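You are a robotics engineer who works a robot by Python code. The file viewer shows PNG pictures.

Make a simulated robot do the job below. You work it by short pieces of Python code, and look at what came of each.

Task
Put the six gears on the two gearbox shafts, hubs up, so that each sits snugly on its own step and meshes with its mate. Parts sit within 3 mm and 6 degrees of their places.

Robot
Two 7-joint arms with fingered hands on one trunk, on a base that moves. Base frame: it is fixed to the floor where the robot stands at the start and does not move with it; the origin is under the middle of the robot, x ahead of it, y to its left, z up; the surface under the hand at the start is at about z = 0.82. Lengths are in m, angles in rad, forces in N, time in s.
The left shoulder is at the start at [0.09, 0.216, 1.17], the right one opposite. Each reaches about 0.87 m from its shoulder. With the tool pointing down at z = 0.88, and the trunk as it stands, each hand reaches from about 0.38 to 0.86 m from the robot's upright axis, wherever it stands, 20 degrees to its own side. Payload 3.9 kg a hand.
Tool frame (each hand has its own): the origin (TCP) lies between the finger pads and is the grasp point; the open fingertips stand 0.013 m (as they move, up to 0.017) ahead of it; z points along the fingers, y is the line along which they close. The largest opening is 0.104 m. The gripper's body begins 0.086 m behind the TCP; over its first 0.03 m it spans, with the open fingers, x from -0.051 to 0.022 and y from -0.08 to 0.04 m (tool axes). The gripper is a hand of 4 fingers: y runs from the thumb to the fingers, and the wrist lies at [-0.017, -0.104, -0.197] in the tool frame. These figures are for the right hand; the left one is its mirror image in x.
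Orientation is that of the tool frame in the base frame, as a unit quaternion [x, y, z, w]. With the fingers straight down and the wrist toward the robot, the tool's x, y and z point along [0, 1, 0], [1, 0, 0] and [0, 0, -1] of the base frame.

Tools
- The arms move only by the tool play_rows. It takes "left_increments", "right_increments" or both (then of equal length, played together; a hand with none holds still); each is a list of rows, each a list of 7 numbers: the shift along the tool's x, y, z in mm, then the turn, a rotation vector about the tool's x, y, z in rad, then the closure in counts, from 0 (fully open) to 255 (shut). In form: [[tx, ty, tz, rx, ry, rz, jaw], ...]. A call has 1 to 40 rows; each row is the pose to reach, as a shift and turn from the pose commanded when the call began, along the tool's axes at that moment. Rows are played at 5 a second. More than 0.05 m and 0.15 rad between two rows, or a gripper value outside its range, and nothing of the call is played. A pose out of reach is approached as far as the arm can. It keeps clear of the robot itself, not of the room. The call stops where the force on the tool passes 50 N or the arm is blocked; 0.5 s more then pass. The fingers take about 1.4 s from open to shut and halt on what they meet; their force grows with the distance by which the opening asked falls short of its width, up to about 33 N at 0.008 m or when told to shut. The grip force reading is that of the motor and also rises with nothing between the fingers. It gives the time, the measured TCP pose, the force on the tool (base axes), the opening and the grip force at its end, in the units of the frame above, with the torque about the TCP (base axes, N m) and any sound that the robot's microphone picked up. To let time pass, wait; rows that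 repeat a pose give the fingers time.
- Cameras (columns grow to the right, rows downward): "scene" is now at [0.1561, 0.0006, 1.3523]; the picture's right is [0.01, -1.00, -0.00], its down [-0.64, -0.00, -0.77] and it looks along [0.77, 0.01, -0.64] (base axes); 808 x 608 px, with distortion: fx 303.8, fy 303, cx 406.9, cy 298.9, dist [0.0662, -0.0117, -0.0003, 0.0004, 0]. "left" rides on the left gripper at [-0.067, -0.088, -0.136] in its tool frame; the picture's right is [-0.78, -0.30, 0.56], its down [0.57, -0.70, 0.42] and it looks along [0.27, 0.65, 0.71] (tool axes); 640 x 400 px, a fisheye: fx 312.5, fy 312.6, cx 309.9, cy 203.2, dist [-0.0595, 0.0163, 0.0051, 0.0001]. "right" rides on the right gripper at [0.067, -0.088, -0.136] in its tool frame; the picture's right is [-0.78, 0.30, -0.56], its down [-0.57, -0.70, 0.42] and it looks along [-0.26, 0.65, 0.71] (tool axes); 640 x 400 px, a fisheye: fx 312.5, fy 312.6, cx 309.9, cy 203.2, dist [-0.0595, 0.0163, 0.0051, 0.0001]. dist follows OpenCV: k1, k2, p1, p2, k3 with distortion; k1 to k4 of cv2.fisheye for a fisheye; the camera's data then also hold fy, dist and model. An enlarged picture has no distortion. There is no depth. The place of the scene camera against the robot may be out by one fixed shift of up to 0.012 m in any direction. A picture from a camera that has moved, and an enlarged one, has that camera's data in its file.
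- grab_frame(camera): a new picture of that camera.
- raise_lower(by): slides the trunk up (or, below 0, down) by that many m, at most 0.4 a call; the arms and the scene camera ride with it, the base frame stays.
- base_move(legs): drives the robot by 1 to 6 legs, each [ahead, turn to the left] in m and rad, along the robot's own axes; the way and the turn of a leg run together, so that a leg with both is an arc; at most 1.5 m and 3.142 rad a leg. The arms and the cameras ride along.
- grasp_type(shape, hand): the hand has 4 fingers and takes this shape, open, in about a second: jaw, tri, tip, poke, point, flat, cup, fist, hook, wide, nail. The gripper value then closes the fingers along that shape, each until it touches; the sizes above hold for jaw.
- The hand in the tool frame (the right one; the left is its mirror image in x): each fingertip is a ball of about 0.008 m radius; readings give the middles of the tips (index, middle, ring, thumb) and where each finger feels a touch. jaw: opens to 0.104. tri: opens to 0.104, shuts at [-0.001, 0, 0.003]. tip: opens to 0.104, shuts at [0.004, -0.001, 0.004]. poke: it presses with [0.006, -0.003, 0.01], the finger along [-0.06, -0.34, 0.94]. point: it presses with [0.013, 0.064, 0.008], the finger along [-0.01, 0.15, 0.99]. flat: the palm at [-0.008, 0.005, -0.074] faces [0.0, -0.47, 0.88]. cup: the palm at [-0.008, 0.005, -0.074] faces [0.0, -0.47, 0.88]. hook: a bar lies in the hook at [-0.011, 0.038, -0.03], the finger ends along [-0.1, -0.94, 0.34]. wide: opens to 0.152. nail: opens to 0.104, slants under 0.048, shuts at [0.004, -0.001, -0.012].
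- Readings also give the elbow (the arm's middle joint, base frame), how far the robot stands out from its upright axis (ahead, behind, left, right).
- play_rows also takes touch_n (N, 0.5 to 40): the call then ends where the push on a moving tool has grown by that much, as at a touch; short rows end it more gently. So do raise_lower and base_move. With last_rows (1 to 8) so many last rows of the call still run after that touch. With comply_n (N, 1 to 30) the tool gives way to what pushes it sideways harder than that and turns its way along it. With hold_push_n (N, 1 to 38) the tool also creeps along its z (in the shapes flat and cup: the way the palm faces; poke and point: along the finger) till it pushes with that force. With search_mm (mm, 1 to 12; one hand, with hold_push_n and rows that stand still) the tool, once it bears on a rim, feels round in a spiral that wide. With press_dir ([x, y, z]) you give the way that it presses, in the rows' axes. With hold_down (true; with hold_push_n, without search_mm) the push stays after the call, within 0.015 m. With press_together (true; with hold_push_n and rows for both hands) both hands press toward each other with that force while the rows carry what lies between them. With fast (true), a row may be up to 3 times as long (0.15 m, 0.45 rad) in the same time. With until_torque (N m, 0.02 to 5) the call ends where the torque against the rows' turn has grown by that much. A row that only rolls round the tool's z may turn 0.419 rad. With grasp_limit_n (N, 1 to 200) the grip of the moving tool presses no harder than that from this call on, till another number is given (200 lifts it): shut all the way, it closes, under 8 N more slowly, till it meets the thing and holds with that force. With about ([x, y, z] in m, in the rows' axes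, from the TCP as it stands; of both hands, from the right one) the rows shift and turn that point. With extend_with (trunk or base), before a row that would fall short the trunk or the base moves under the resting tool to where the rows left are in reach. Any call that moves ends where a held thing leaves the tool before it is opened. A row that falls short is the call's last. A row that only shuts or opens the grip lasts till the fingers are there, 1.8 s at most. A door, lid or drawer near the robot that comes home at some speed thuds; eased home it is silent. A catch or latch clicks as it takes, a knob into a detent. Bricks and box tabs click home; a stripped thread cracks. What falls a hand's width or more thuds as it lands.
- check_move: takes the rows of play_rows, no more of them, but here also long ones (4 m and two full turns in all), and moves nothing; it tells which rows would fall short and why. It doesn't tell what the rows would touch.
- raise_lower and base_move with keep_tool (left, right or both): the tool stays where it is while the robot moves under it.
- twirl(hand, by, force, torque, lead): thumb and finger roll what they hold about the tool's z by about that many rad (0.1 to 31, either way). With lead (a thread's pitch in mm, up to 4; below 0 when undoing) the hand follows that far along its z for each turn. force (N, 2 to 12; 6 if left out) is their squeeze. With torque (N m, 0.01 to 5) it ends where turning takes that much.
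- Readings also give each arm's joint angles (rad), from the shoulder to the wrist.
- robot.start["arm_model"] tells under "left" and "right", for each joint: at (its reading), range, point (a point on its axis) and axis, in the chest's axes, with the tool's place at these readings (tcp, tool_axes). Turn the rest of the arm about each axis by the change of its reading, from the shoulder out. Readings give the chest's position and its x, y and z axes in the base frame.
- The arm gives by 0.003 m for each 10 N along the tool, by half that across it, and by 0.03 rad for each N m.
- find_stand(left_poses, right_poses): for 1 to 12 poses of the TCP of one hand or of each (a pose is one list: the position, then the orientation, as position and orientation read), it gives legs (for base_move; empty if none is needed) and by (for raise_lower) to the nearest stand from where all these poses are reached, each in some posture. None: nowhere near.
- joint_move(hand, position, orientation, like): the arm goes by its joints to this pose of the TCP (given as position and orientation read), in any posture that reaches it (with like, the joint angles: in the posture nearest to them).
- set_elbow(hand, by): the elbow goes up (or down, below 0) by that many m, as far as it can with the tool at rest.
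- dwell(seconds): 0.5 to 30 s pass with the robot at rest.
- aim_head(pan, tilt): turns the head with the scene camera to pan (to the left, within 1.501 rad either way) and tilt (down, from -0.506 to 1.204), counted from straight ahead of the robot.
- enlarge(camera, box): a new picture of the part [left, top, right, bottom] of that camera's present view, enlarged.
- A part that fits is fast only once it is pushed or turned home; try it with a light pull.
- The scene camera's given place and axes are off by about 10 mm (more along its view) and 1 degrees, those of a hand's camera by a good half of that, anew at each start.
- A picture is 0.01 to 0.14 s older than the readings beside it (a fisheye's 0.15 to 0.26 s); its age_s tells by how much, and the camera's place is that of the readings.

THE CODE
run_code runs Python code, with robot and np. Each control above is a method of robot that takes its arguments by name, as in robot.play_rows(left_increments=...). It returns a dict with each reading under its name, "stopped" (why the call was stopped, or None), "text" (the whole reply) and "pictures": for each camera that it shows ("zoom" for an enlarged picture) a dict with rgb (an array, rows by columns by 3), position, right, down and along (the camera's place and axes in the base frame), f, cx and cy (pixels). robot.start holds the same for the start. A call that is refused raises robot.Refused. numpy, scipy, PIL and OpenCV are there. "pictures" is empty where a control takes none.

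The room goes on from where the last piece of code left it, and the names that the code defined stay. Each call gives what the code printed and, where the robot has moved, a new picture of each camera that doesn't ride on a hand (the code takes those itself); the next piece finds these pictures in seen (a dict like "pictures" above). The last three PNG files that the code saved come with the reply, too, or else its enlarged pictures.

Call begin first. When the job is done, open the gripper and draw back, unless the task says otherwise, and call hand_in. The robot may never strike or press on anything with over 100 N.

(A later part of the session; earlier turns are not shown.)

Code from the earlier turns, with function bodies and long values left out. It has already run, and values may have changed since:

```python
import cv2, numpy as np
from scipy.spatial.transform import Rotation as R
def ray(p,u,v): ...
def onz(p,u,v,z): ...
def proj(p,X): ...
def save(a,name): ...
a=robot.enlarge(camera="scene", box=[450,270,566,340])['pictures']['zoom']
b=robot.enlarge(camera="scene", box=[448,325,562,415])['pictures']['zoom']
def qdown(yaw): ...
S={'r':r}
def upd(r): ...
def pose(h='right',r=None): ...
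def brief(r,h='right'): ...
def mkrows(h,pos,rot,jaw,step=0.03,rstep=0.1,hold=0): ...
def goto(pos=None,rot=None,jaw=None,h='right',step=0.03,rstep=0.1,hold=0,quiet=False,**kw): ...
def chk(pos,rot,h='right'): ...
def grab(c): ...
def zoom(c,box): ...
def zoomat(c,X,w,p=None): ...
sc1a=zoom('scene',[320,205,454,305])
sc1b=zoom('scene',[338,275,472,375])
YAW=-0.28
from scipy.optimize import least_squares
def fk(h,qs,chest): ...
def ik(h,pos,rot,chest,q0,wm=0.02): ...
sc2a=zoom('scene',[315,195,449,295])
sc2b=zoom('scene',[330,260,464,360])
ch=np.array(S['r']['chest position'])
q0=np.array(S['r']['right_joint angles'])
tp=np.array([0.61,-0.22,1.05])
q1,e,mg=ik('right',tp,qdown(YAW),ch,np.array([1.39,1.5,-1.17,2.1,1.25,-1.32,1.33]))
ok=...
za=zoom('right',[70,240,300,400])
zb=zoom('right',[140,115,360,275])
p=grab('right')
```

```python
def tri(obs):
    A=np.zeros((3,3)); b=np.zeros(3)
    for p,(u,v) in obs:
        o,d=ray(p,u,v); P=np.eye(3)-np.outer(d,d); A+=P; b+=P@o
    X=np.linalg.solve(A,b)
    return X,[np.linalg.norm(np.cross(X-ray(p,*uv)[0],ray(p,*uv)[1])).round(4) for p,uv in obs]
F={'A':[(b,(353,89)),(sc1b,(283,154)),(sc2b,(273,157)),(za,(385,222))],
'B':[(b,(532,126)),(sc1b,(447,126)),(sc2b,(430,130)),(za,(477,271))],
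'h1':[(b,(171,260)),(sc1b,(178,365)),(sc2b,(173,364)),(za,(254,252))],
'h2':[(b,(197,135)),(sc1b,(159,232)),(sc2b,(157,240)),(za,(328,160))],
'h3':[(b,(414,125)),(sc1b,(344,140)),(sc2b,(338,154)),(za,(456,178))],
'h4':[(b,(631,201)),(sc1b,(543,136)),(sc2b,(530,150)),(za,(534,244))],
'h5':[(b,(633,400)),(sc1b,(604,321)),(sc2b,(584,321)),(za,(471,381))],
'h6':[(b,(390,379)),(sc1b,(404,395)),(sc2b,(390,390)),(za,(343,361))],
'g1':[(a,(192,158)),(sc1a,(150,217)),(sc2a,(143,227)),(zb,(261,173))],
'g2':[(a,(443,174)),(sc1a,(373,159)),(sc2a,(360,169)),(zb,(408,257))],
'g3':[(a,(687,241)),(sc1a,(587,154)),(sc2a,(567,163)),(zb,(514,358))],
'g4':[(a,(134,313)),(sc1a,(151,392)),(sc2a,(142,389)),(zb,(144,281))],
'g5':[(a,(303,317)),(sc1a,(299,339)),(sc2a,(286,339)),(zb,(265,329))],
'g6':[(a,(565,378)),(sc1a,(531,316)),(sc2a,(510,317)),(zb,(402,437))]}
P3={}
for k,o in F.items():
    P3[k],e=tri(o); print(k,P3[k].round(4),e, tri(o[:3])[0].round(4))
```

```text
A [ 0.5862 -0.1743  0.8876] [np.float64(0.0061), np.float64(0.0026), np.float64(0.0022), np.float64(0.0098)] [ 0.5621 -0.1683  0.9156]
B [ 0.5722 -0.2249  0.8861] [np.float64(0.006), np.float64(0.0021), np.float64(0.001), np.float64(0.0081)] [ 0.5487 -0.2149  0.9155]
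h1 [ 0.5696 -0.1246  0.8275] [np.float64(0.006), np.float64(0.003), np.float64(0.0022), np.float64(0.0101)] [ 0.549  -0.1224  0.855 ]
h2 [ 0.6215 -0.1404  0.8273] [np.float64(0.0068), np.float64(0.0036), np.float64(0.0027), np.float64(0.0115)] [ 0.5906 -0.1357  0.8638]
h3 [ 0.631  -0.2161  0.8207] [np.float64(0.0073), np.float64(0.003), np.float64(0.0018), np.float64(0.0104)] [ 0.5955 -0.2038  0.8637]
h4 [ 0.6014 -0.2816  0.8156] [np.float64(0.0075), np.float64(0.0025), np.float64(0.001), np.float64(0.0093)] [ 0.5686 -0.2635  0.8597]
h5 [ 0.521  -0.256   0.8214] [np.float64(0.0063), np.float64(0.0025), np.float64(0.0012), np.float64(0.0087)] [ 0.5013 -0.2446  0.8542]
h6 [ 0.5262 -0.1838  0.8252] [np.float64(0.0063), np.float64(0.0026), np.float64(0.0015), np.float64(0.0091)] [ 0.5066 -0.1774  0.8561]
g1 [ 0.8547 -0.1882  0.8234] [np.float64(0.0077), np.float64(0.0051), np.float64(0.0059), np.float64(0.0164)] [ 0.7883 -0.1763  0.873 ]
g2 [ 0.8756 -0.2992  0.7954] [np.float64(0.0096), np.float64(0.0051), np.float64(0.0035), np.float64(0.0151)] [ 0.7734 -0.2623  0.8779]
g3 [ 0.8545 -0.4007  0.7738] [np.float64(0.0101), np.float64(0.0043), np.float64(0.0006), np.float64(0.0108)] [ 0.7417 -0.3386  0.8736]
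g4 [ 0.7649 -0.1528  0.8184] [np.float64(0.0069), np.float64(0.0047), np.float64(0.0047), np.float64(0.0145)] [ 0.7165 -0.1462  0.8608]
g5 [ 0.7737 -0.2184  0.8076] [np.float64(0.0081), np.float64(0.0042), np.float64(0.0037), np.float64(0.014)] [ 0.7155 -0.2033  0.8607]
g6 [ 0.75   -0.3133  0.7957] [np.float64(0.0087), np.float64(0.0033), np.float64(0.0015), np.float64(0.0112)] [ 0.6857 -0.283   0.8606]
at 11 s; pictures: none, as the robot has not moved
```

```python
CAMP=np.array([0.067,-0.088,-0.136])
G=np.array([0.577,-0.2,0.86])
views=[]
def rotyt(yaw,tx=0,ty=0): return qdown(yaw)*R.from_rotvec([tx,ty,0])
cands=[([0.60,-0.25,0.98],rotyt(YAW)),
([0.55,-0.25,0.97],rotyt(YAW)),
([0.62,-0.22,0.98],rotyt(YAW+0.5)),
([0.63,-0.18,0.98],rotyt(YAW+1.0)),
([0.56,-0.27,0.98],rotyt(YAW-0.5)),
([0.54,-0.26,0.99],rotyt(YAW-0.9)),
([0.57,-0.25,0.99],rotyt(YAW,0.35,0)),
([0.56,-0.23,0.98],rotyt(YAW,-0.35,0)),
([0.59,-0.26,0.99],rotyt(YAW,0,0.3)),
([0.57,-0.23,0.98],rotyt(YAW,0,-0.3))]
p0=grab('right'); pt,qt=pose()
def campred(pos,rot):
    d=dict(p0); Rr=rot*qt.inv()
    d['position']=np.array(pos)+Rr.apply(p0['position']-pt)
    for k in ('right','down','along'): d[k]=Rr.apply(p0[k])
    return d
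for pos,rot in cands:
    c=campred(pos,rot); print(proj(c,G).round(0),c['position'].round(3),end=' '); print(robot.check_move(right_increments=mkrows('right',pos,rot,0))['text'].split('\n')[0])
```

```text
[[177. 309.]] [ 0.533 -0.161  1.117] every row is in reach
[[191. 252.]] [ 0.483 -0.161  1.107] every row is in reach
[[189. 319.]] [ 0.519 -0.174  1.117] every row is in reach
[[191. 340.]] [ 0.519 -0.188  1.117] every row is in reach
[[156. 297.]] [ 0.544 -0.16   1.117] every row is in reach
[[157. 306.]] [ 0.568 -0.152  1.127] every row is in reach
[[206. 238.]] [ 0.553 -0.176  1.149] every row is in reach
[[187. 312.]] [ 0.453 -0.13   1.078] every row is in reach
[[203. 322.]] [ 0.511 -0.213  1.141] every row is in reach
[[175. 257.]] [ 0.513 -0.105  1.091] every row is in reach
at 11 s; pictures: scene
```

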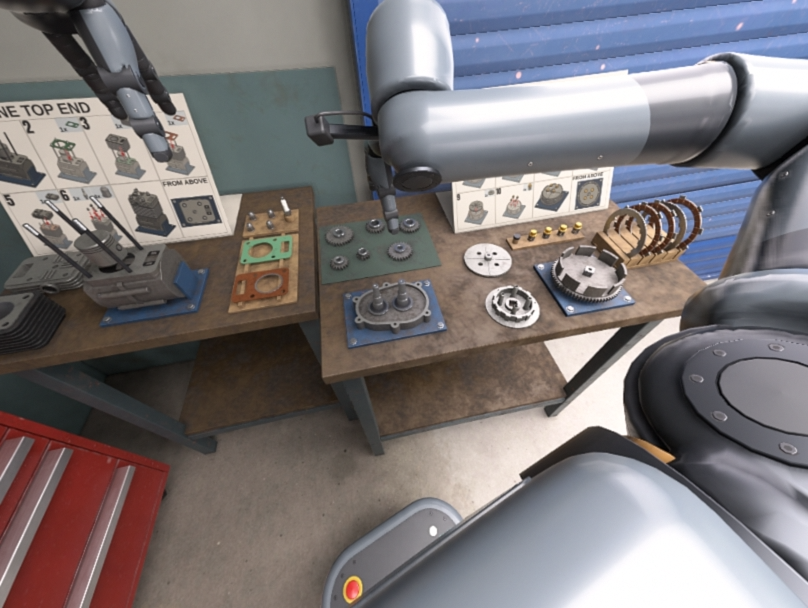

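```python
def zbox(c,p,X,w):
    u,v=proj(p,X)[0]; H,W=p['rgb'].shape[:2]
    l=max(u-w/2,0); t=max(v-w/2,0); rr=min(u+w/2,W); bb=min(v+w/2,H)
    return zoom(c,[l,t,rr,bb])
def snap(X,w,c='right'):
    r=upd(robot.dwell(seconds=0.5))
    p=grab(c); z=zbox(c,p,X,w); z['r']=r; z['full']=p
    return z
for pos,rot in cands:
    goto(pos,rot,quiet=True)
    z=snap(G,130); views.append(z); brief(z['r'])
m=np.vstack([np.hstack([cv2.resize(v['rgb'],(400,400)) for v in views[i:i+5]]) for i in (0,5)]); save(m,'m.png')
print([ (v['f'],v['rgb'].shape) for v in views])
```

```text
t=12.7 stop=None p=[ 0.599  -0.251   0.9804] yaw=-15.9 z=[-0.001  0.002 -1.   ] F=[-0.2, -1.0, 0.0] T=[-0.01, 0.02, -0.02] w=0.1035 g=0.1
t=15.5 stop=None p=[ 0.5512 -0.2489  0.9706] yaw=-16.3 z=[ 0.005 -0.006 -1.   ] F=[-0.5, -0.3, 0.0] T=[-0.01, -0.04, 0.0] w=0.1035 g=0.1
t=17.7 stop=None p=[ 0.6201 -0.2193  0.9793] yaw=12.3 z=[-0.005  0.004 -1.   ] F=[0.5, -1.1, 0.2] T=[0.0, 0.01, 0.0] w=0.1035 g=0.0
t=20.5 stop=None p=[ 0.6279 -0.1796  0.9799] yaw=41.6 z=[ 0.003  0.001 -1.   ] F=[0.5, 0.2, -0.1] T=[0.02, -0.03, 0.02] w=0.1035 g=0.1
t=24.7 stop=None p=[ 0.5615 -0.2716  0.9806] yaw=-45.0 z=[-0.    -0.004 -1.   ] F=[-0.3, 0.1, 0.1] T=[-0.03, 0.03, -0.02] w=0.1035 g=0.2
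t=26.4 stop=None p=[ 0.5404 -0.2597  0.9893] yaw=-67.5 z=[ 0.002 -0.002 -1.   ] F=[-0.1, -0.5, 0.5] T=[0.01, 0.0, 0.01] w=0.1035 g=0.1
t=29.2 stop=None p=[ 0.5693 -0.2515  0.9889] yaw=-15.9 z=[-0.331  0.098 -0.939] F=[0.4, -1.0, -0.2] T=[0.02, -0.02, 0.02] w=0.1035 g=0.1
t=32.5 stop=None p=[ 0.5598 -0.227   0.9812] yaw=-15.9 z=[ 0.327 -0.096 -0.94 ] F=[-0.6, -0.1, 0.1] T=[-0.01, -0.02, 0.02] w=0.1035 g=0.0
t=35.0 stop=None p=[ 0.5899 -0.2615  0.9893] yaw=-15.9 z=[ 0.081  0.289 -0.954] F=[-0.8, -0.4, -0.6] T=[0.02, -0.01, 0.0] w=0.1035 g=0.1
t=37.4 stop=None p=[ 0.5703 -0.2292  0.9793] yaw=-15.9 z=[-0.08  -0.288 -0.954] F=[-0.3, -0.2, 0.2] T=[0.03, -0.01, -0.01] w=0.1035 g=0.0
[(956.9, (640, 640, 3)), (1149.7, (640, 640, 3)), (999.7, (640, 640, 3)), (954.3, (640, 640, 3)), (877.7, (640, 640, 3)), (872.4, (640, 640, 3)), (1240.3, (640, 640, 3)), (1018.1, (640, 640, 3)), (1025.4, (640, 640, 3)), (1074.7, (640, 640, 3))]
at 37 s; pictures: scene, m.png
```

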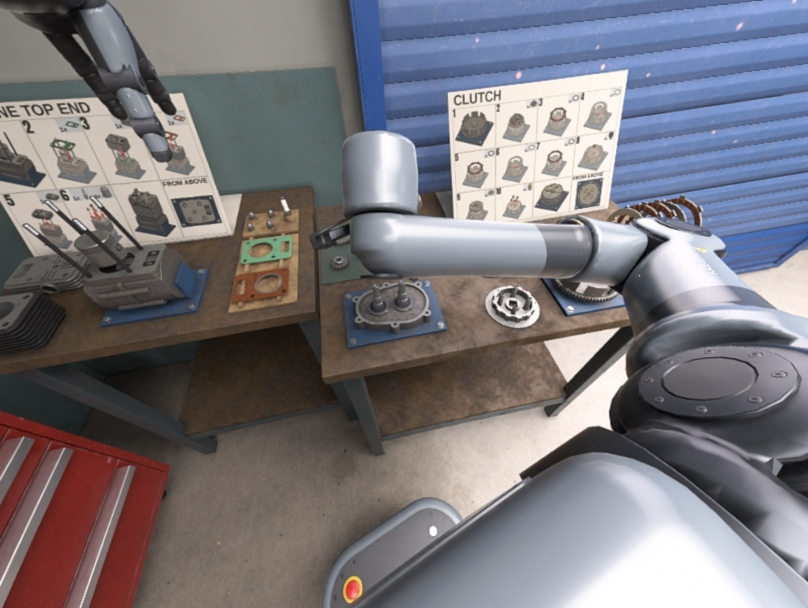

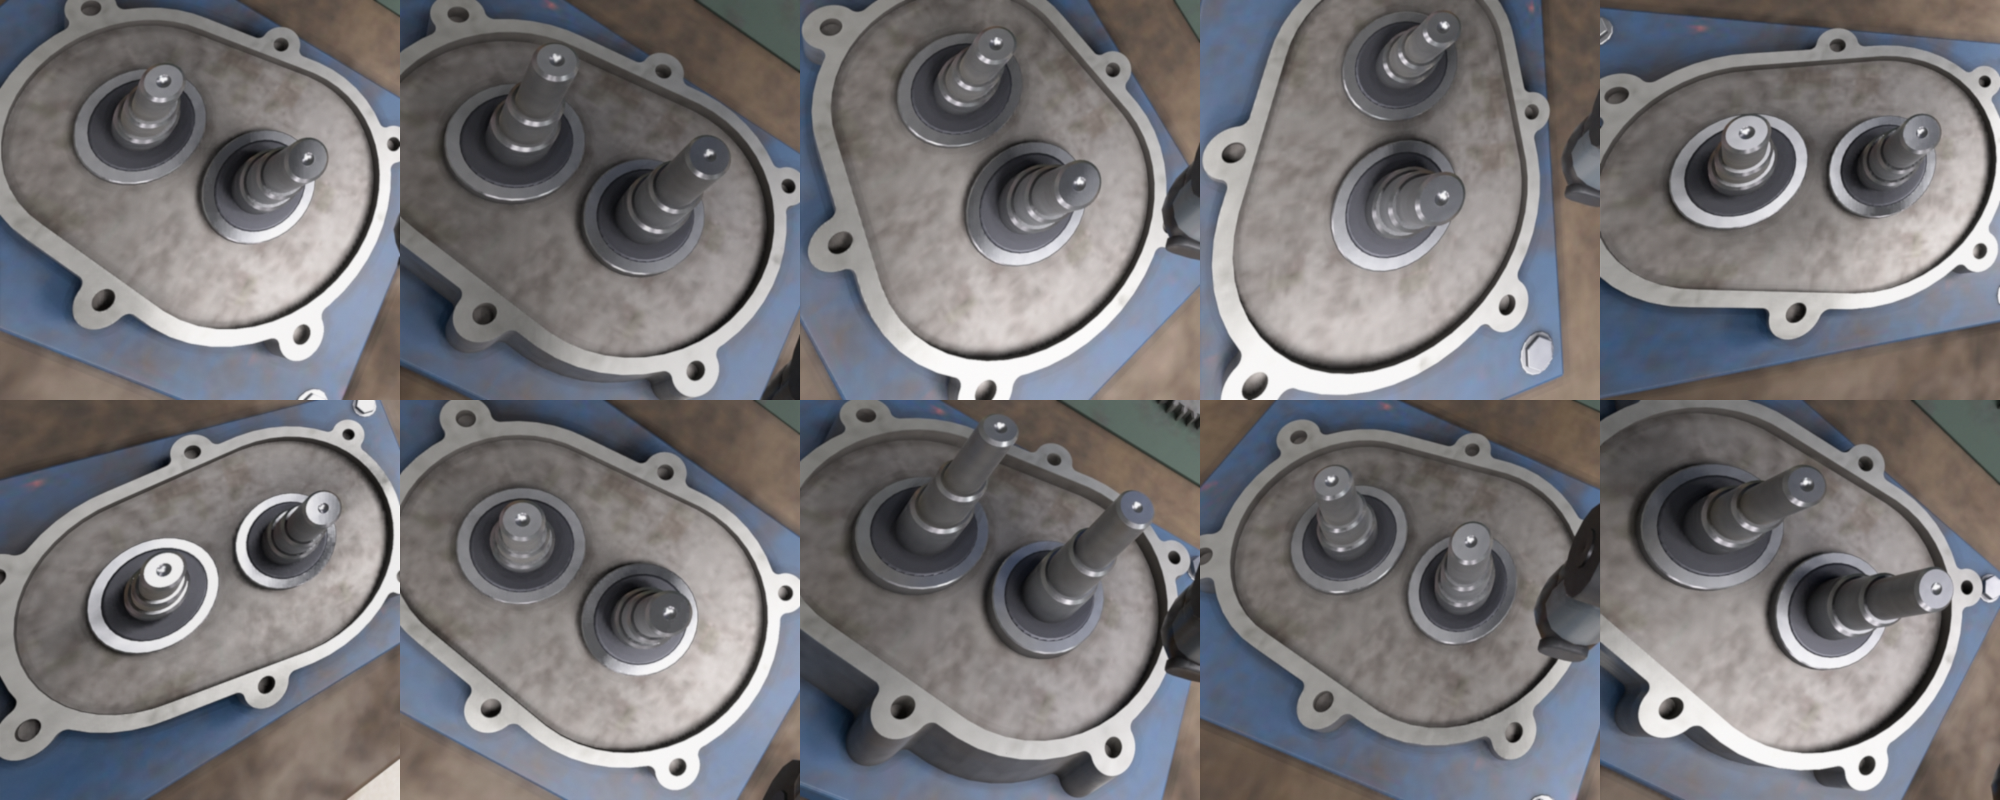

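```python
L=[dict(A=(162,80),B=(308,160),h2=(82,7),h3=(281,44),h4=(393,144),h5=(301,335),h6=(103,300)),
dict(A=(556,60),B=(709,156),h2=(456,14),h3=(663,72),h4=(789,186),h5=(695,371),h6=(484,314)),
dict(A=(996,45),B=(1080,182),h1=(831,27),h3=(1113,70),h5=(985,391),h6=(840,242)),
dict(A=(1442,28),B=(1443,197),h3=(1531,112),h4=(1507,305),h5=(1254,384),h6=(1233,152)),
dict(A=(1747,132),B=(1921,131),h2=(1617,95),h3=(1837,45),h4=(1984,80),h5=(1980,251),h6=(1795,312)),
dict(A=(163,570),B=(323,508),h3=(192,452),h4=(348,433),h6=(266,684),h1=(28,730)),
dict(A=(521,518),B=(670,611),h2=(465,418),h3=(665,472),h4=(785,593),h5=(678,767),h6=(490,708)),
dict(A=(1000,428),B=(1135,509),h2=(864,415),h3=(1053,459),h4=(1174,557),h5=(1113,748),h6=(902,708)),
dict(A=(1331,482),B=(1470,540),h2=(1298,437),h3=(1471,448),h5=(1513,732),h6=(1323,701)),
dict(A=(1806,484),B=(1937,588),h3=(1866,464),h4=(1967,588),h5=(1867,766),h6=(1669,708))]
OBS=[]
for i,l in enumerate(L):
    for k,(u,v) in l.items(): OBS.append((views[i],k,np.array([(u-400*(i%5)),(v-400*(i//5))])*1.6))
for k in ['A','B','h1','h2','h3','h4','h5','h6']: OBS.append((za,k,np.array(F[k][3][1],float)))
def corr(p,c):
    d=dict(p); M=np.array([p['right'],p['down'],p['along']]).T
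    U,_,Vt=np.linalg.svd(M); M=U@Vt
    d['position']=np.array(p['position'])+M@c[:3]
    M2=M@R.from_rotvec(c[3:6]).as_matrix()
    d['right'],d['down'],d['along']=M2.T
    return d
def bundle(OBS,P3,c0=np.zeros(6)):
    keys=sorted({k for _,k,_ in OBS})
    def f(x):
        out=[]
        for p,k,uv in OBS:
            X=x[6+3*keys.index(k):][:3]; pc=corr(p,x[:6]); o,d=ray(pc,*uv)
            out.append(np.cross(X-o,d)*1000)
        return np.r_[np.concatenate(out),x[:3]/0.006*0.2,x[3:6]/0.01*0.2]
    x0=np.r_[c0,np.concatenate([P3[k] for k in keys])]
    s=least_squares(f,x0,x_scale=0.001)
    cov=np.linalg.inv(s.jac.T@s.jac)*np.mean(s.fun[:-6]**2)*1.5
    return s.x[:6],{k:s.x[6+3*i:9+3*i] for i,k in enumerate(keys)},np.linalg.norm(s.fun[:-6].reshape(-1,3),axis=1),np.sqrt(np.diag(cov))
CR,PP,res,sd=bundle(OBS,P3)
print(CR.round(4),sd[:12].round(4)); print({k:v.round(4) for k,v in PP.items()}); print(res.round(2))
```

```text
[ 0.0074  0.0064 -0.007   0.0003  0.005   0.0011] [0.0007 0.0006 0.0006 0.0022 0.0027 0.0021 0.0003 0.0002 0.0008 0.0003
 0.0003 0.0008]
{'A': array([ 0.5785, -0.1701,  0.9109]), 'B': array([ 0.5647, -0.2184,  0.911 ]), 'h1': array([ 0.565 , -0.1223,  0.8438]), 'h2': array([ 0.615 , -0.1368,  0.8493]), 'h3': array([ 0.6208, -0.2085,  0.8494]), 'h4': array([ 0.5898, -0.2688,  0.85  ]), 'h5': array([ 0.5156, -0.2478,  0.8494]), 'h6': array([ 0.5217, -0.1799,  0.8478])}
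[0.47 0.73 1.87 0.68 0.59 0.37 0.37 1.01 0.69 0.91 0.52 0.63 0.62 0.82
 1.24 0.32 0.21 0.98 0.37 0.77 0.42 0.6  0.21 0.15 0.72 0.56 0.39 0.02
 0.59 0.41 0.26 0.43 0.38 0.28 0.42 0.61 0.75 0.42 0.23 0.52 0.55 1.09
 0.98 1.37 0.73 0.94 1.01 0.63 0.85 0.98 0.45 0.41 0.55 1.51 0.79 1.56
 0.63 0.98 1.05 0.47 0.3  0.41 0.86 0.39 0.53 0.68 0.5  0.39 0.38 0.19
 1.08 1.14 0.4 ]
at 37 s; pictures: none, as the robot has not moved
```

```python
from scipy import ndimage as ndi
from scipy.optimize import minimize
def ortho(p,C,half,res):
    # top-down picture: up = +x base, right = -y base
    n=int(round(2*half/res)); g=(np.arange(n)-(n-1)/2)*res
    X=C[0]-g[:,None]+0*g[None,:]; Y=C[1]-g[None,:]+0*g[:,None]
    uv=proj(p,np.c_[X.ravel(),Y.ravel(),np.full(n*n,C[2])]).reshape(n,n,2).astype(np.float32)
    return cv2.remap(p['rgb'],uv[...,0],uv[...,1],cv2.INTER_CUBIC)
def gray(p):
    if '_g' not in p: p['_g']=ndi.gaussian_filter(p['rgb'].astype(float).mean(2),0.7)
    return p['_g']
def samp(p,X):
    uv=proj(p,X); return ndi.map_coordinates(gray(p),[uv[:,1],uv[:,0]],order=1,mode='nearest')
TH=np.linspace(0,2*np.pi,72,endpoint=False); CU=np.c_[np.cos(TH),np.sin(TH),0*TH]
def ringscore(p,C,r,dr=0.00025,signed=0):
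    d=samp(p,C+CU*(r+dr))-samp(p,C+CU*(r-dr))
    if signed: return np.mean(np.sign(d*signed)*np.sqrt(np.abs(d)))
    return np.mean(np.sqrt(np.abs(d)))
def fitring(p,C,radii,signed=0,srch=0.002,fitr=False):
    C=np.array(C,float); best=None
    g=np.arange(-srch,srch+1e-9,0.0004)
    sc=lambda x: -sum(ringscore(p,C+[x[0]/1000,x[1]/1000,0],r+(x[2]/1000 if len(x)>2 else 0),signed=signed) for r in radii)
    best=min(((sc([dx*1000,dy*1000]),dx,dy) for dx in g for dy in g))
    x0=[best[1]*1000,best[2]*1000]+([0] if fitr else [])
    s=minimize(sc,x0,method='Nelder-Mead',options=dict(initial_simplex=np.array([x0]+[np.array(x0)+0.2*e for e in np.eye(len(x0))]),xatol=0.01,fatol=0.001))
    return C+[s.x[0]/1000,s.x[1]/1000,0],-s.fun,(s.x[2]/1000 if fitr else 0)
rows=[]
for k in ['A','B','h3','h5','h6']:
    rows.append(np.hstack([ortho(corr(v,CR),PP[k],0.01,0.0001) for v in views]))
save(np.vstack(rows),'m.png')
```

```text
at 37 s; pictures: m.png
```

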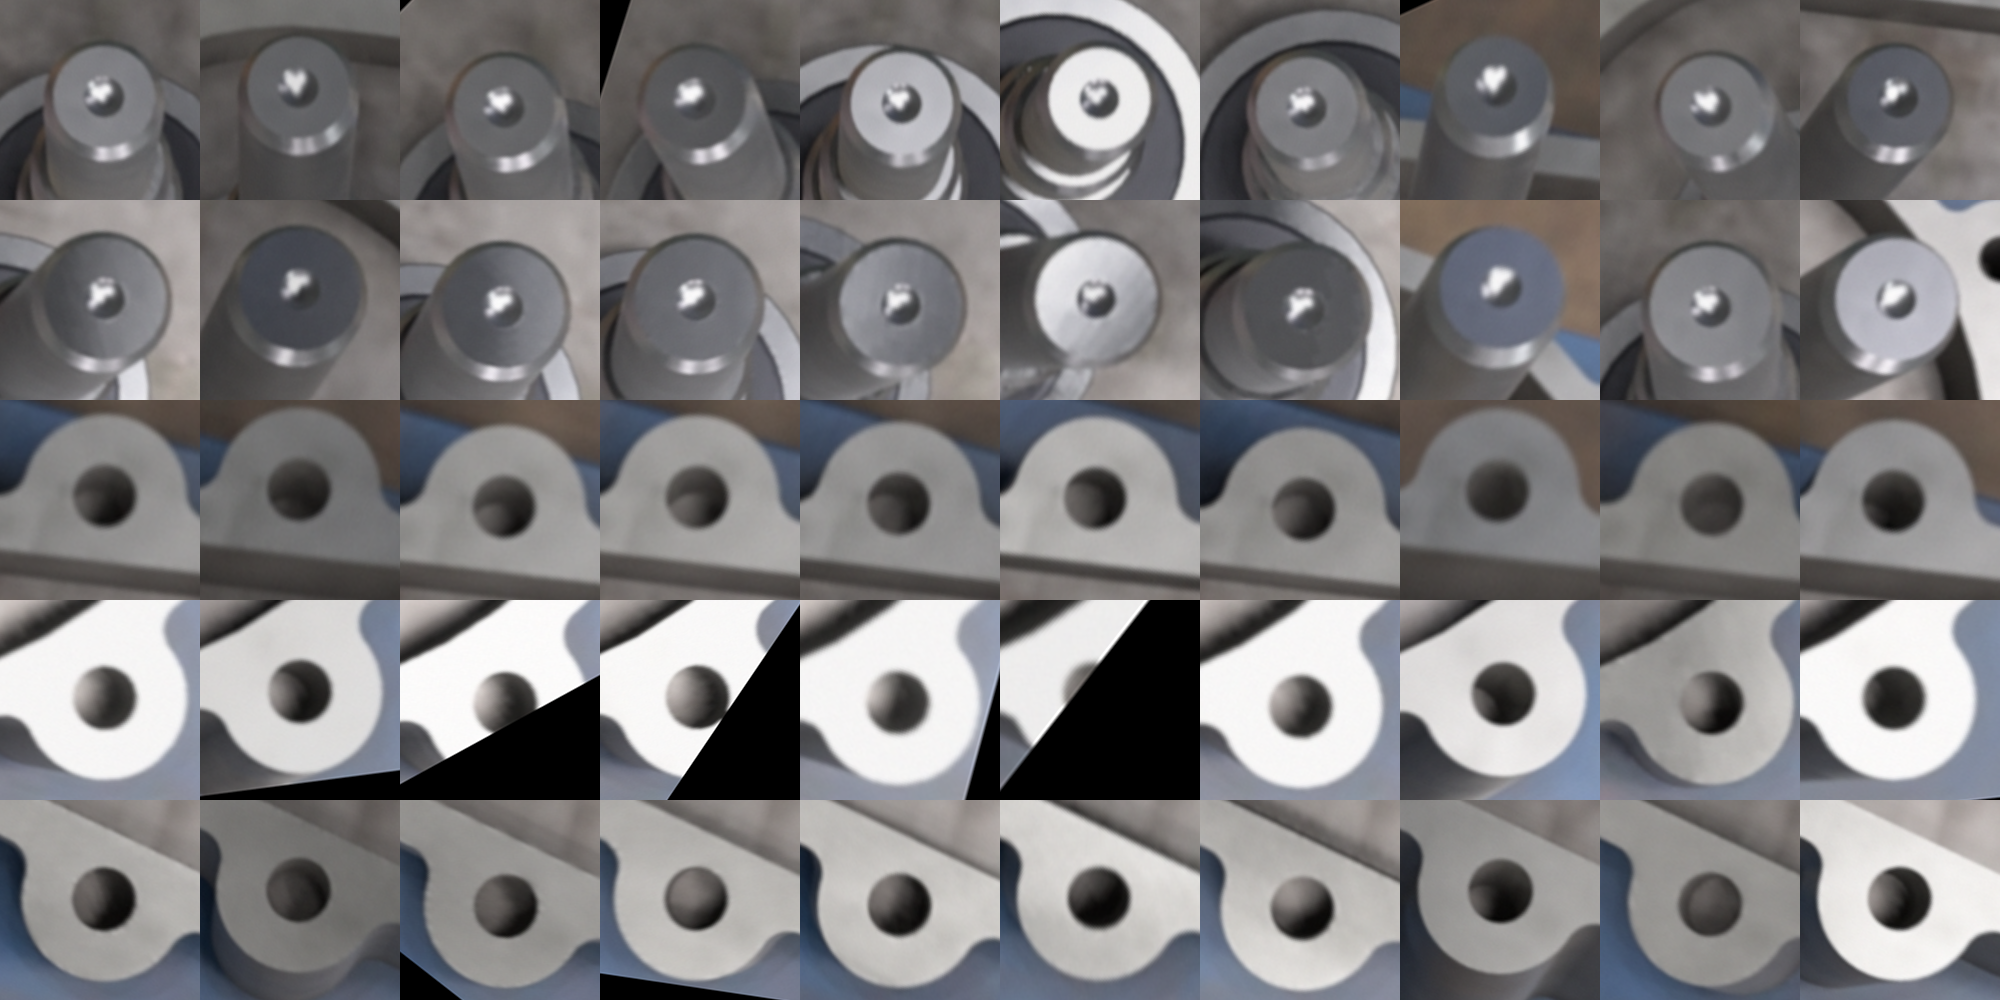

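```python
OBS2=[]
for i,v in enumerate(views):
    pc=corr(v,CR)
    for k in L[i]:
        if k=='A': C,s,_=fitring(pc,PP[k],[0.005,0.0019])
        elif k=='B': C,s,_=fitring(pc,PP[k],[0.006,0.0019])
        else:
            uv=proj(pc,PP[k]+CU*0.004)
            if uv.min()<0 or uv.max()>639: continue
            C,s,_=fitring(pc,PP[k],[0.0031],signed=1)
        OBS2.append((i,k,proj(pc,C)[0]))
def bundle2(views,OBS,P3,c0,sp=0.0005,sr=0.002,so=0.08):
    keys=sorted({k for _,k,_ in OBS}); nv=len(views); nk=len(keys)
    def f(x):
        pcs=[corr(v,x[:6]+x[6+3*nk+6*i:][:6]) for i,v in enumerate(views)]
        out=[]
        for i,k,uv in OBS:
            X=x[6+3*keys.index(k):][:3]; o,d=ray(pcs[i],*uv); out.append(np.cross(X-o,d)*1000/so)
        pv=x[6+3*nk:].reshape(-1,6)/np.r_[[sp]*3,[sr]*3]
        return np.r_[np.concatenate(out),pv.ravel(),x[:3]/0.005,x[3:6]/0.008]
    x0=np.r_[c0,np.concatenate([P3[k] for k in keys]),np.zeros(6*nv)]
    s=least_squares(f,x0,x_scale=0.001,loss='soft_l1',f_scale=2)
    sd=np.sqrt(np.diag(np.linalg.inv(s.jac.T@s.jac)))
    return s.x[:6],{k:s.x[6+3*i:9+3*i] for i,k in enumerate(keys)},np.linalg.norm(s.fun[:3*len(OBS)].reshape(-1,3),axis=1)*so,sd,s.x[6+3*nk:].reshape(-1,6)
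CR,PP,res,sd,pv=bundle2(views,OBS2,PP,CR)
print(CR.round(4),sd[:12].round(4)); print({k:v.round(4) for k,v in PP.items()}); print(res.round(2)); print((pv*1000).round(1)); print(np.linalg.norm(PP['A']-PP['B']))
```

```text
[ 0.0049  0.0084 -0.0038 -0.0034  0.0096  0.0093] [0.0008 0.0007 0.0014 0.0021 0.0019 0.0024 0.0005 0.0005 0.0012 0.0005
 0.0005 0.0012]
{'A': array([ 0.5774, -0.1709,  0.9106]), 'B': array([ 0.5633, -0.2182,  0.9105]), 'h1': array([ 0.5643, -0.1241,  0.8494]), 'h2': array([ 0.614 , -0.1389,  0.8496]), 'h3': array([ 0.619 , -0.209 ,  0.8493]), 'h4': array([ 0.5877, -0.2683,  0.8493]), 'h5': array([ 0.5151, -0.2465,  0.8495]), 'h6': array([ 0.5216, -0.1798,  0.8494])}
[0.05 0.04 0.01 0.03 0.04 0.02 0.06 0.02 0.   0.   0.01 0.05 0.03 0.04
 0.02 0.02 0.03 0.05 0.   0.03 0.02 0.05 0.06 0.04 0.01 0.01 0.01 0.01
 0.04 0.1  0.03 0.   0.06 0.02 0.05 0.21 0.02 0.01 0.02 0.05 0.04 0.06
 0.04 0.03 0.01 0.03 0.04 0.02 0.04 0.02 0.02 0.02 0.01 0.03 0.05 0.09
 0.01 0.02 0.03 0.02]
[[-0.3  0.4  0.1 -0.4 -0.9 -1. ]
 [-0.3  0.4  0.4  0.1 -0.5 -0.2]
 [ 0.4 -0.4 -0.2  0.3 -0.3  1.7]
 [ 0.   0.4 -0.3 -0.2 -1.   0.6]
 [ 0.2  0.  -0.2  0.5  0.7 -0.8]
 [ 1.5 -0.1 -0.2 -0.7  0.2 -0.1]
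 [-0.6 -0.7 -0.2  3.5  1.2 -0.2]
 [ 0.1  1.   0.8 -1.4  0.8  1. ]
 [-0.3 -0.3  0.1 -0.  -0.3  0.6]
 [ 0.  -0.5 -0.2 -1.2  0.6 -1. ]]
0.04933878588909995
at 37 s; pictures: none, as the robot has not moved
```

```python
VC=[corr(v,CR+pv[i]) for i,v in enumerate(views)]
def side(p,C,hw=0.022,z0=0.835,z1=0.92,res=0.0001):
    d=np.array(C)-p['position']; d[2]=0; d/=np.linalg.norm(d); e=np.array([d[1],-d[0],0])
    s=np.arange(-hw,hw,res); zz=np.arange(z1,z0,-res)
    X=np.array([C[0],C[1],0])+s[None,:,None]*e+zz[:,None,None]*np.array([0,0,1.])
    uv=proj(p,X.reshape(-1,3)).reshape(len(zz),len(s),2).astype(np.float32)
    im=cv2.remap(p['rgb'],uv[...,0],uv[...,1],cv2.INTER_CUBIC)
    for z in np.arange(np.ceil(z0*200)/200,z1,0.005):
        y=int(round((z1-z)/res)); cv2.line(im,(0,y),(15,y),(255,255,0),1); cv2.putText(im,f'{z*1000:.0f}',(17,y+4),0,0.4,(255,255,0),1)
    return im
save(np.hstack([side(VC[7],PP['A']),side(VC[7],PP['B']),side(VC[9],PP['A']),side(VC[9],PP['B'])]),'m.png')
# (r,z) ring maps
rs=np.arange(0.004,0.022,0.0001); zs=np.arange(0.915,0.835,-0.0002)
ims=[]
for k in 'AB':
    acc=np.zeros((len(zs),len(rs)))
    for p in VC:
        d=p['position']-PP[k]; a0=np.arctan2(d[1],d[0]); th=a0+np.linspace(-1.3,1.3,21)
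        U=np.c_[np.cos(th),np.sin(th),0*th]
        X=np.array([PP[k][0],PP[k][1],0])+rs[None,:,None,None]*U[None,None]+zs[:,None,None,None]*np.array([0,0,1.])
        I=samp(p,X.reshape(-1,3)).reshape(len(zs),len(rs),-1)
        acc+=np.sqrt(np.abs(np.gradient(I,axis=1))).mean(2)
    ims.append(cv2.resize((255*(acc-acc.min())/(acc.max()-acc.min())).astype(np.uint8),None,fx=3,fy=2))
save(np.hstack(ims),'m2.png')
```

```text
at 37 s; pictures: m.png, m2.png
```

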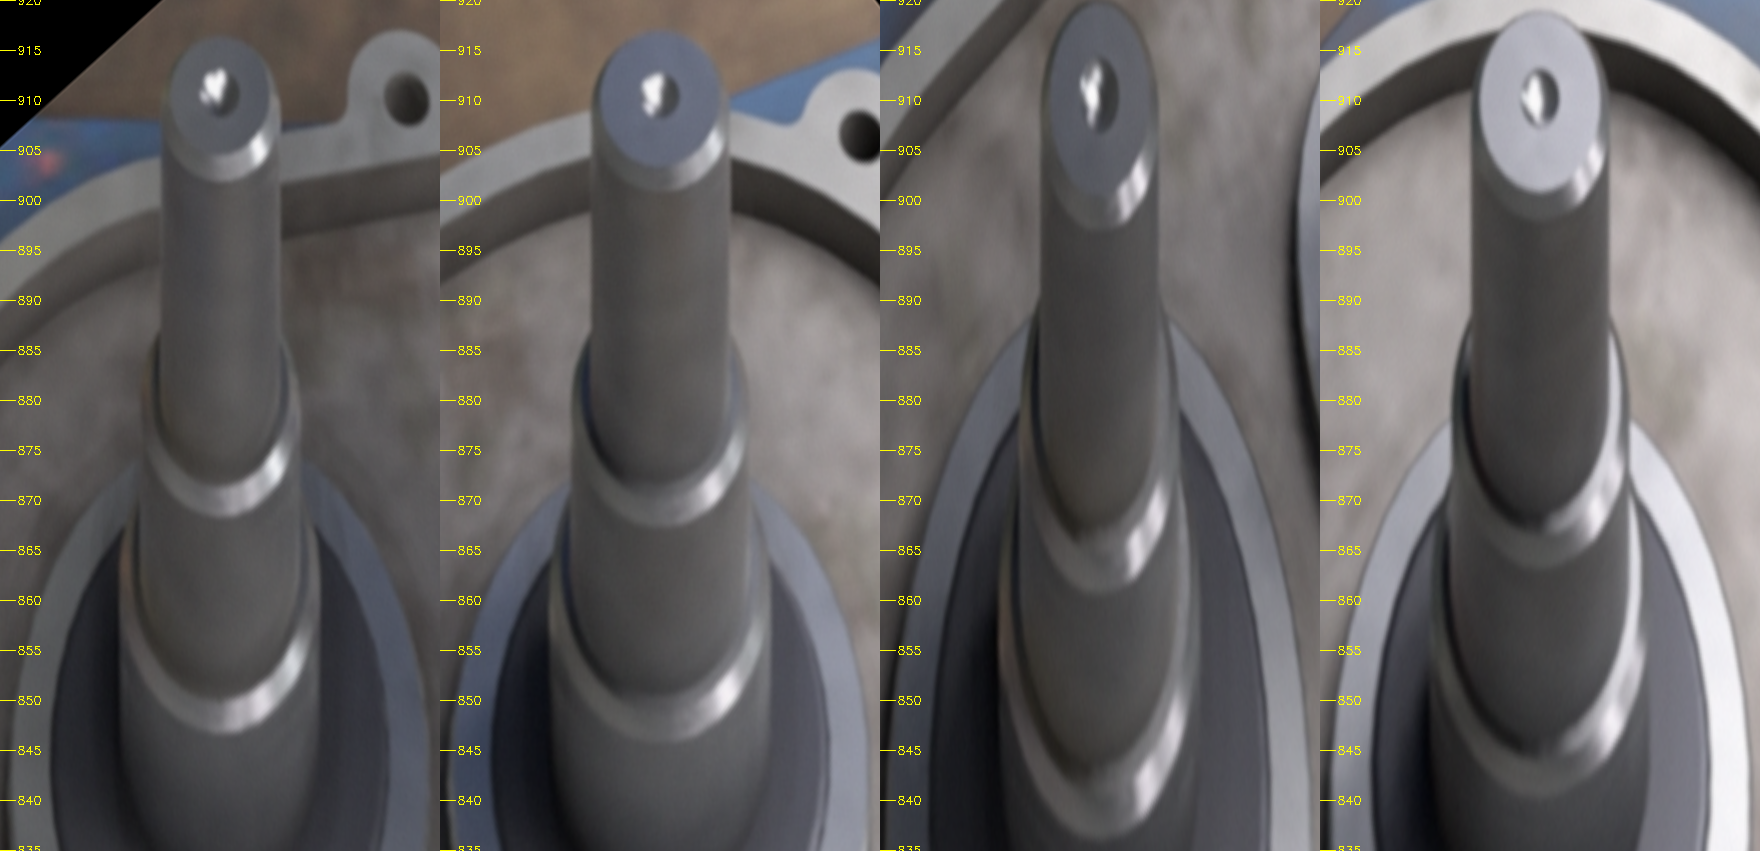

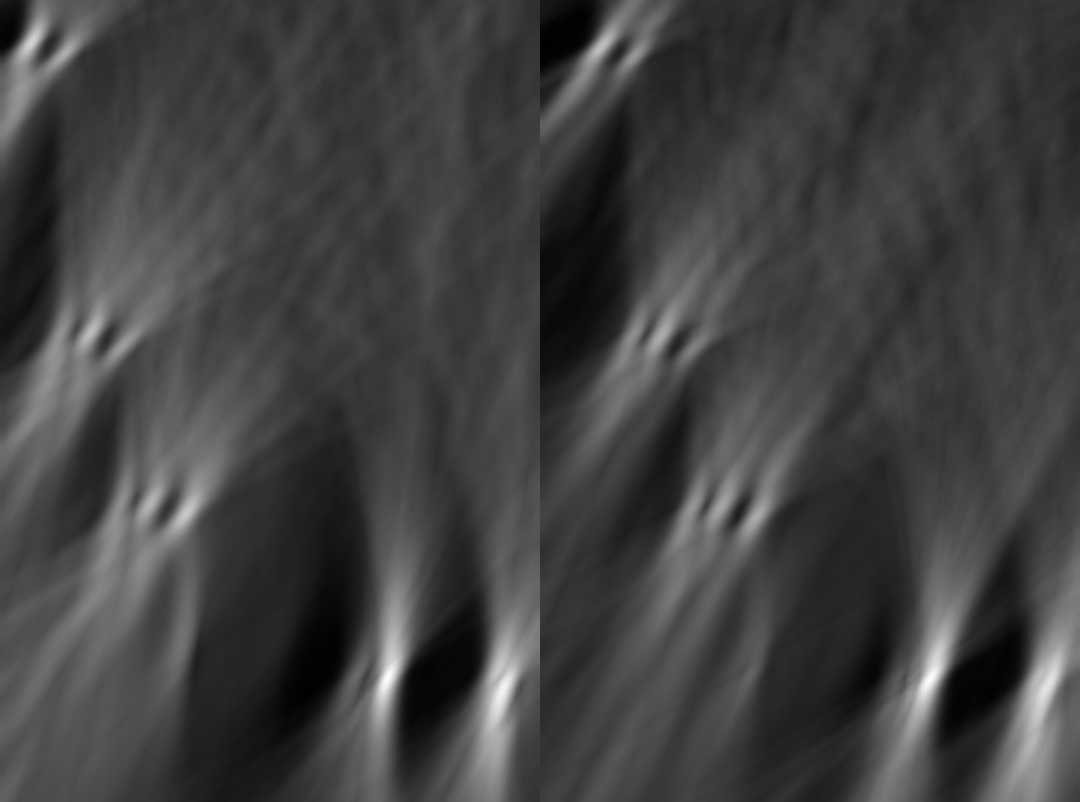

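```python
GE={k:onz(corr(zb,CR),*F[k][3][1],0.839) for k in ['g1','g2','g3','g4','g5','g6']}
print({k:v.round(4) for k,v in GE.items()})
gv={k:[] for k in GE}
for pos,rot in [([0.70,-0.22,0.95],rotyt(YAW)),([0.80,-0.24,0.95],rotyt(YAW)),([0.76,-0.35,0.95],rotyt(YAW,0,0)),([0.68,-0.33,0.95],rotyt(YAW))]:
    goto(pos,rot,quiet=True); r=upd(robot.dwell(seconds=0.5)); brief(r); p=grab('right'); pc=corr(p,CR)
    for k in GE:
        u,v=proj(pc,GE[k]-[0,0,0.007])[0]; dist=np.linalg.norm(GE[k]-pc['position'])
        if 60<u<300 and 50<v<350:
            z=zbox('right',pc,GE[k]-[0,0,0.007],max(70,312*0.08/dist)); z['r']=r; gv[k].append(z)
print({k:len(v) for k,v in gv.items()})
rows=[]
for k in GE:
    ims=[ortho(corr(v,CR),GE[k],0.04,0.00025) for v in gv[k]]; ims+= [np.zeros_like(ims[0])]*(4-len(ims)); rows.append(np.vstack(ims))
save(np.hstack(rows),'m.png')
```

```text
{'g1': array([ 0.8498, -0.1851,  0.839 ]), 'g2': array([ 0.838 , -0.2799,  0.839 ]), 'g3': array([ 0.7983, -0.3603,  0.839 ]), 'g4': array([ 0.7562, -0.1498,  0.839 ]), 'g5': array([ 0.7547, -0.2098,  0.839 ]), 'g6': array([ 0.7214, -0.2932,  0.839 ])}
t=39.4 stop=None p=[ 0.7013 -0.2216  0.9498] yaw=-16.0 z=[ 0.004 -0.002 -1.   ] F=[0.9, 0.5, -0.5] T=[0.02, -0.02, 0.01] w=0.1035 g=0.0
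t=41.2 stop=None p=[ 0.7993 -0.2398  0.9502] yaw=-16.1 z=[-0.003 -0.002 -1.   ] F=[-0.1, -0.2, 0.5] T=[0.01, 0.02, -0.01] w=0.1035 g=0.0
t=43.1 stop=None p=[ 0.7602 -0.3507  0.9486] yaw=-16.1 z=[ 0.001  0.006 -1.   ] F=[1.0, -0.6, -0.1] T=[-0.02, 0.0, -0.01] w=0.1035 g=0.1
t=44.7 stop=None p=[ 0.6781 -0.3288  0.9508] yaw=-16.1 z=[-0.003  0.    -1.   ] F=[0.4, 0.5, -0.1] T=[0.01, 0.03, 0.0] w=0.1036 g=0.0
{'g1': 4, 'g2': 4, 'g3': 2, 'g4': 3, 'g5': 4, 'g6': 3}
at 45 s; pictures: scene, m.png
```

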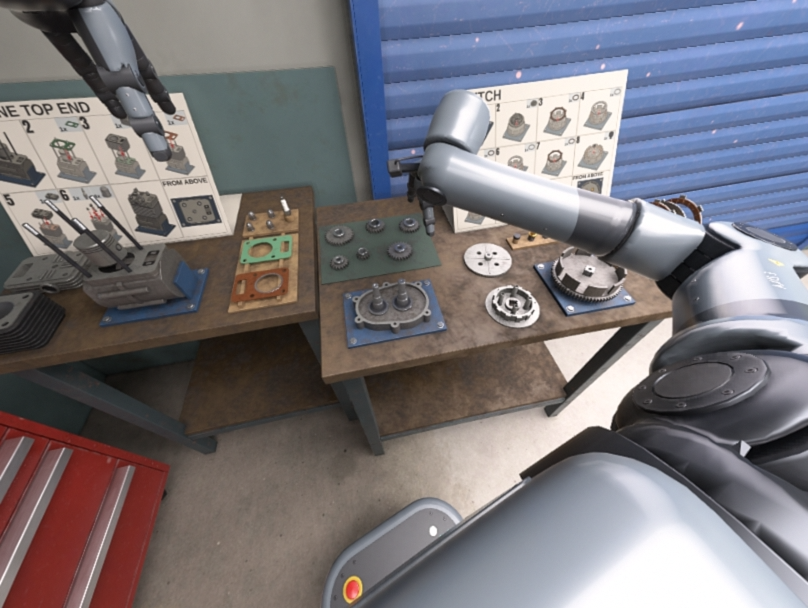

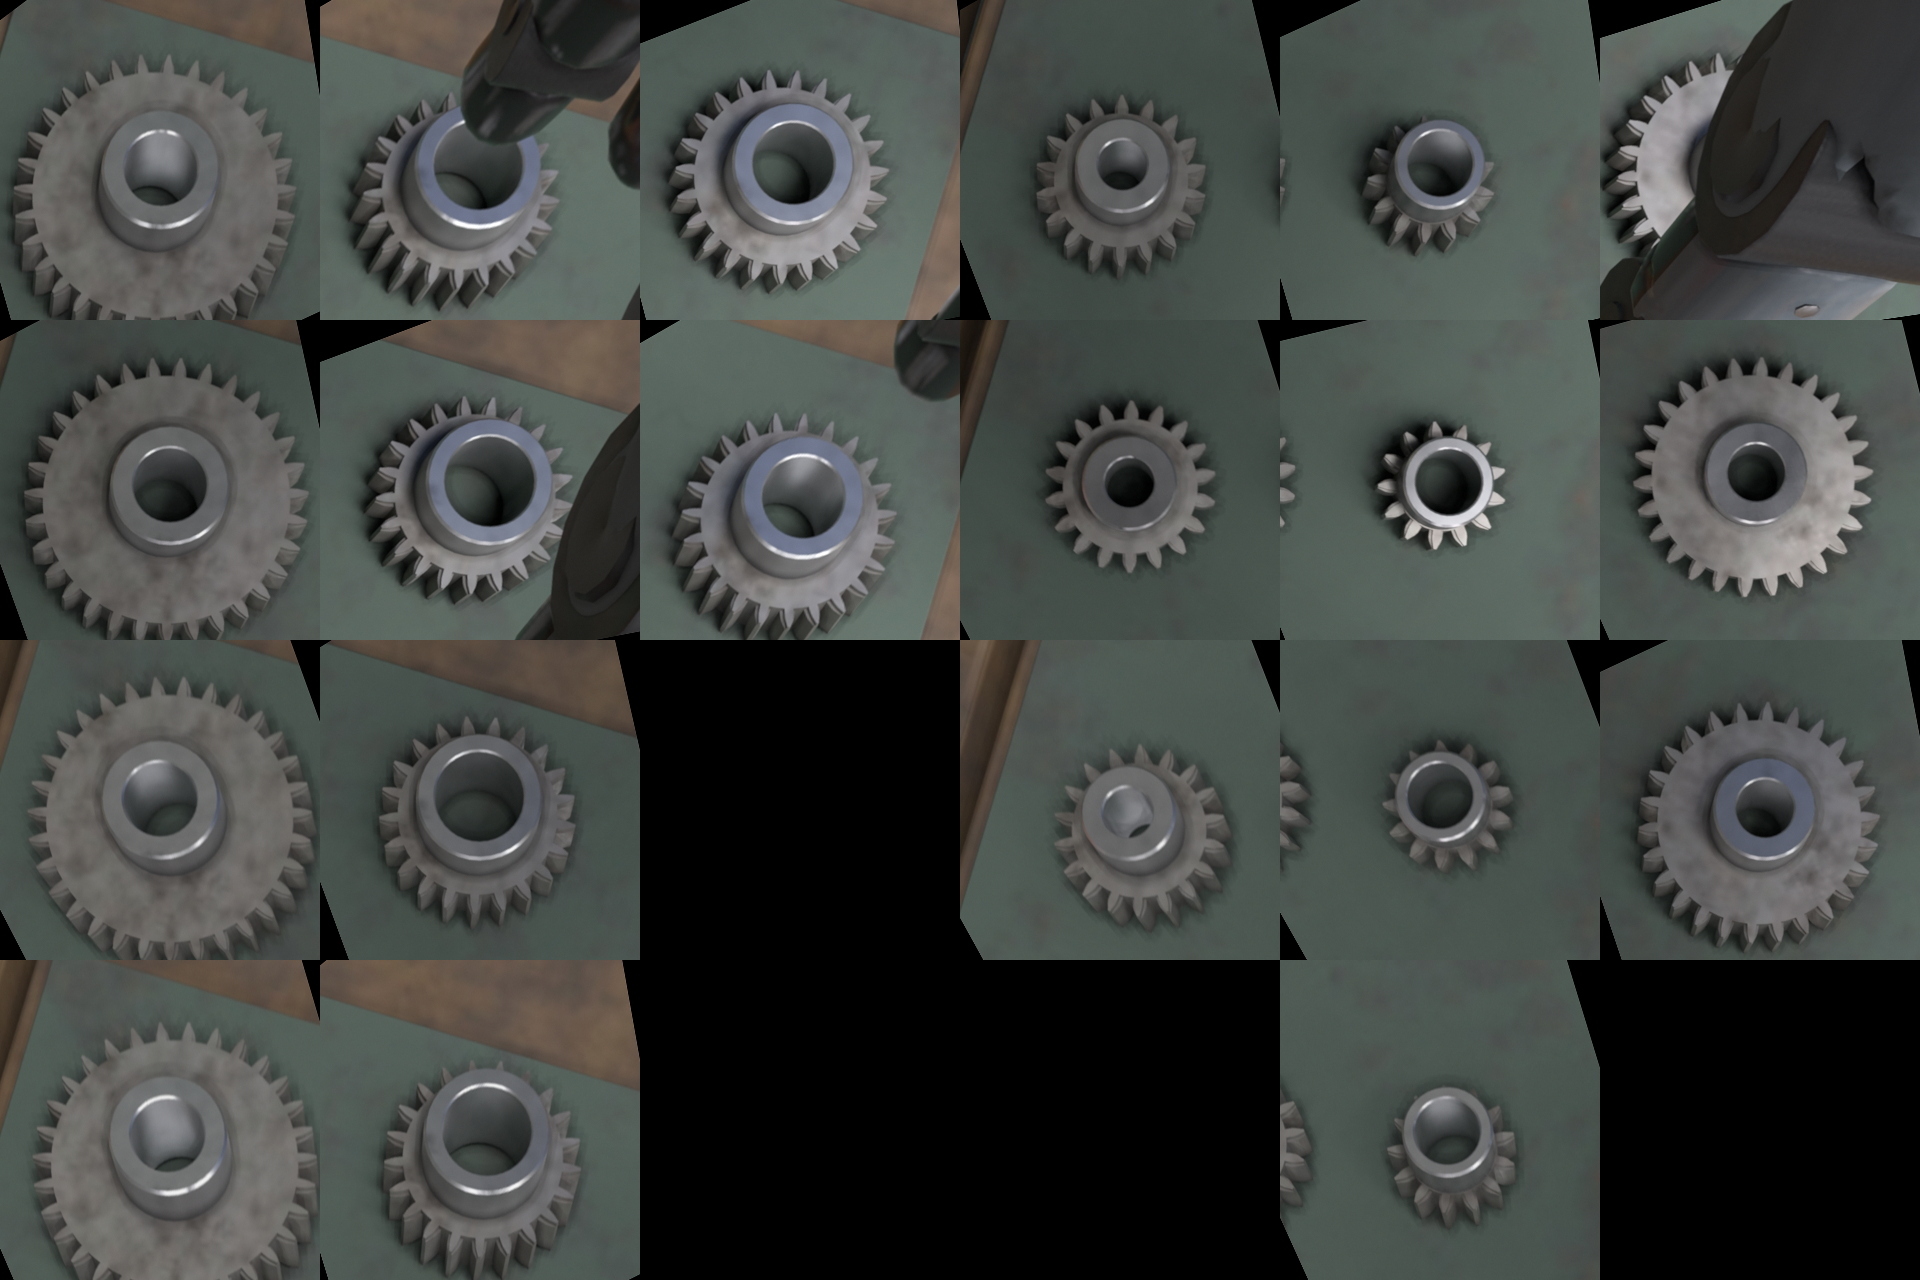

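```python
BORE=dict(g1=18.4,g2=22.4,g3=20.4,g4=12.4,g5=16.4,g6=14.4)
skip={('g2',0),('g6',0)}
GC={}
for k in GE:
    ob=[]; rr=[]
    for i,v in enumerate(gv[k]):
        if (k,i) in skip: continue
        pc=corr(v,CR); C,s,dr=fitring(pc,GE[k],[BORE[k]/2000],srch=0.005,fitr=True); ob.append((pc,proj(pc,C)[0])); rr.append(round(BORE[k]+2000*dr,2))
    GC[k],e=tri(ob); print(k,GC[k].round(4),np.array(e)*1000,rr)
```

```text
g1 [ 0.849  -0.1863  0.8378] [0.7 1.4 1.8 1.4] [np.float64(18.27), np.float64(18.4), np.float64(18.37), np.float64(18.35)]
g2 [ 0.8371 -0.2811  0.8393] [0.9 1.9 1.8] [np.float64(22.47), np.float64(22.29), np.float64(22.26)]
g3 [ 0.8015 -0.3638  0.8291] [1.6 1.6] [np.float64(20.33), np.float64(20.37)]
g4 [ 0.7556 -0.151   0.8362] [0.8 1.2 1.2] [np.float64(12.47), np.float64(12.29), np.float64(12.29)]
g5 [ 0.7544 -0.211   0.8375] [0.6 1.4 2.  1.6] [np.float64(16.32), np.float64(16.71), np.float64(16.32), np.float64(16.44)]
g6 [ 0.7243 -0.2948  0.8289] [1.6 1.6] [np.float64(14.25), np.float64(14.44)]
at 45 s; pictures: none, as the robot has not moved
```

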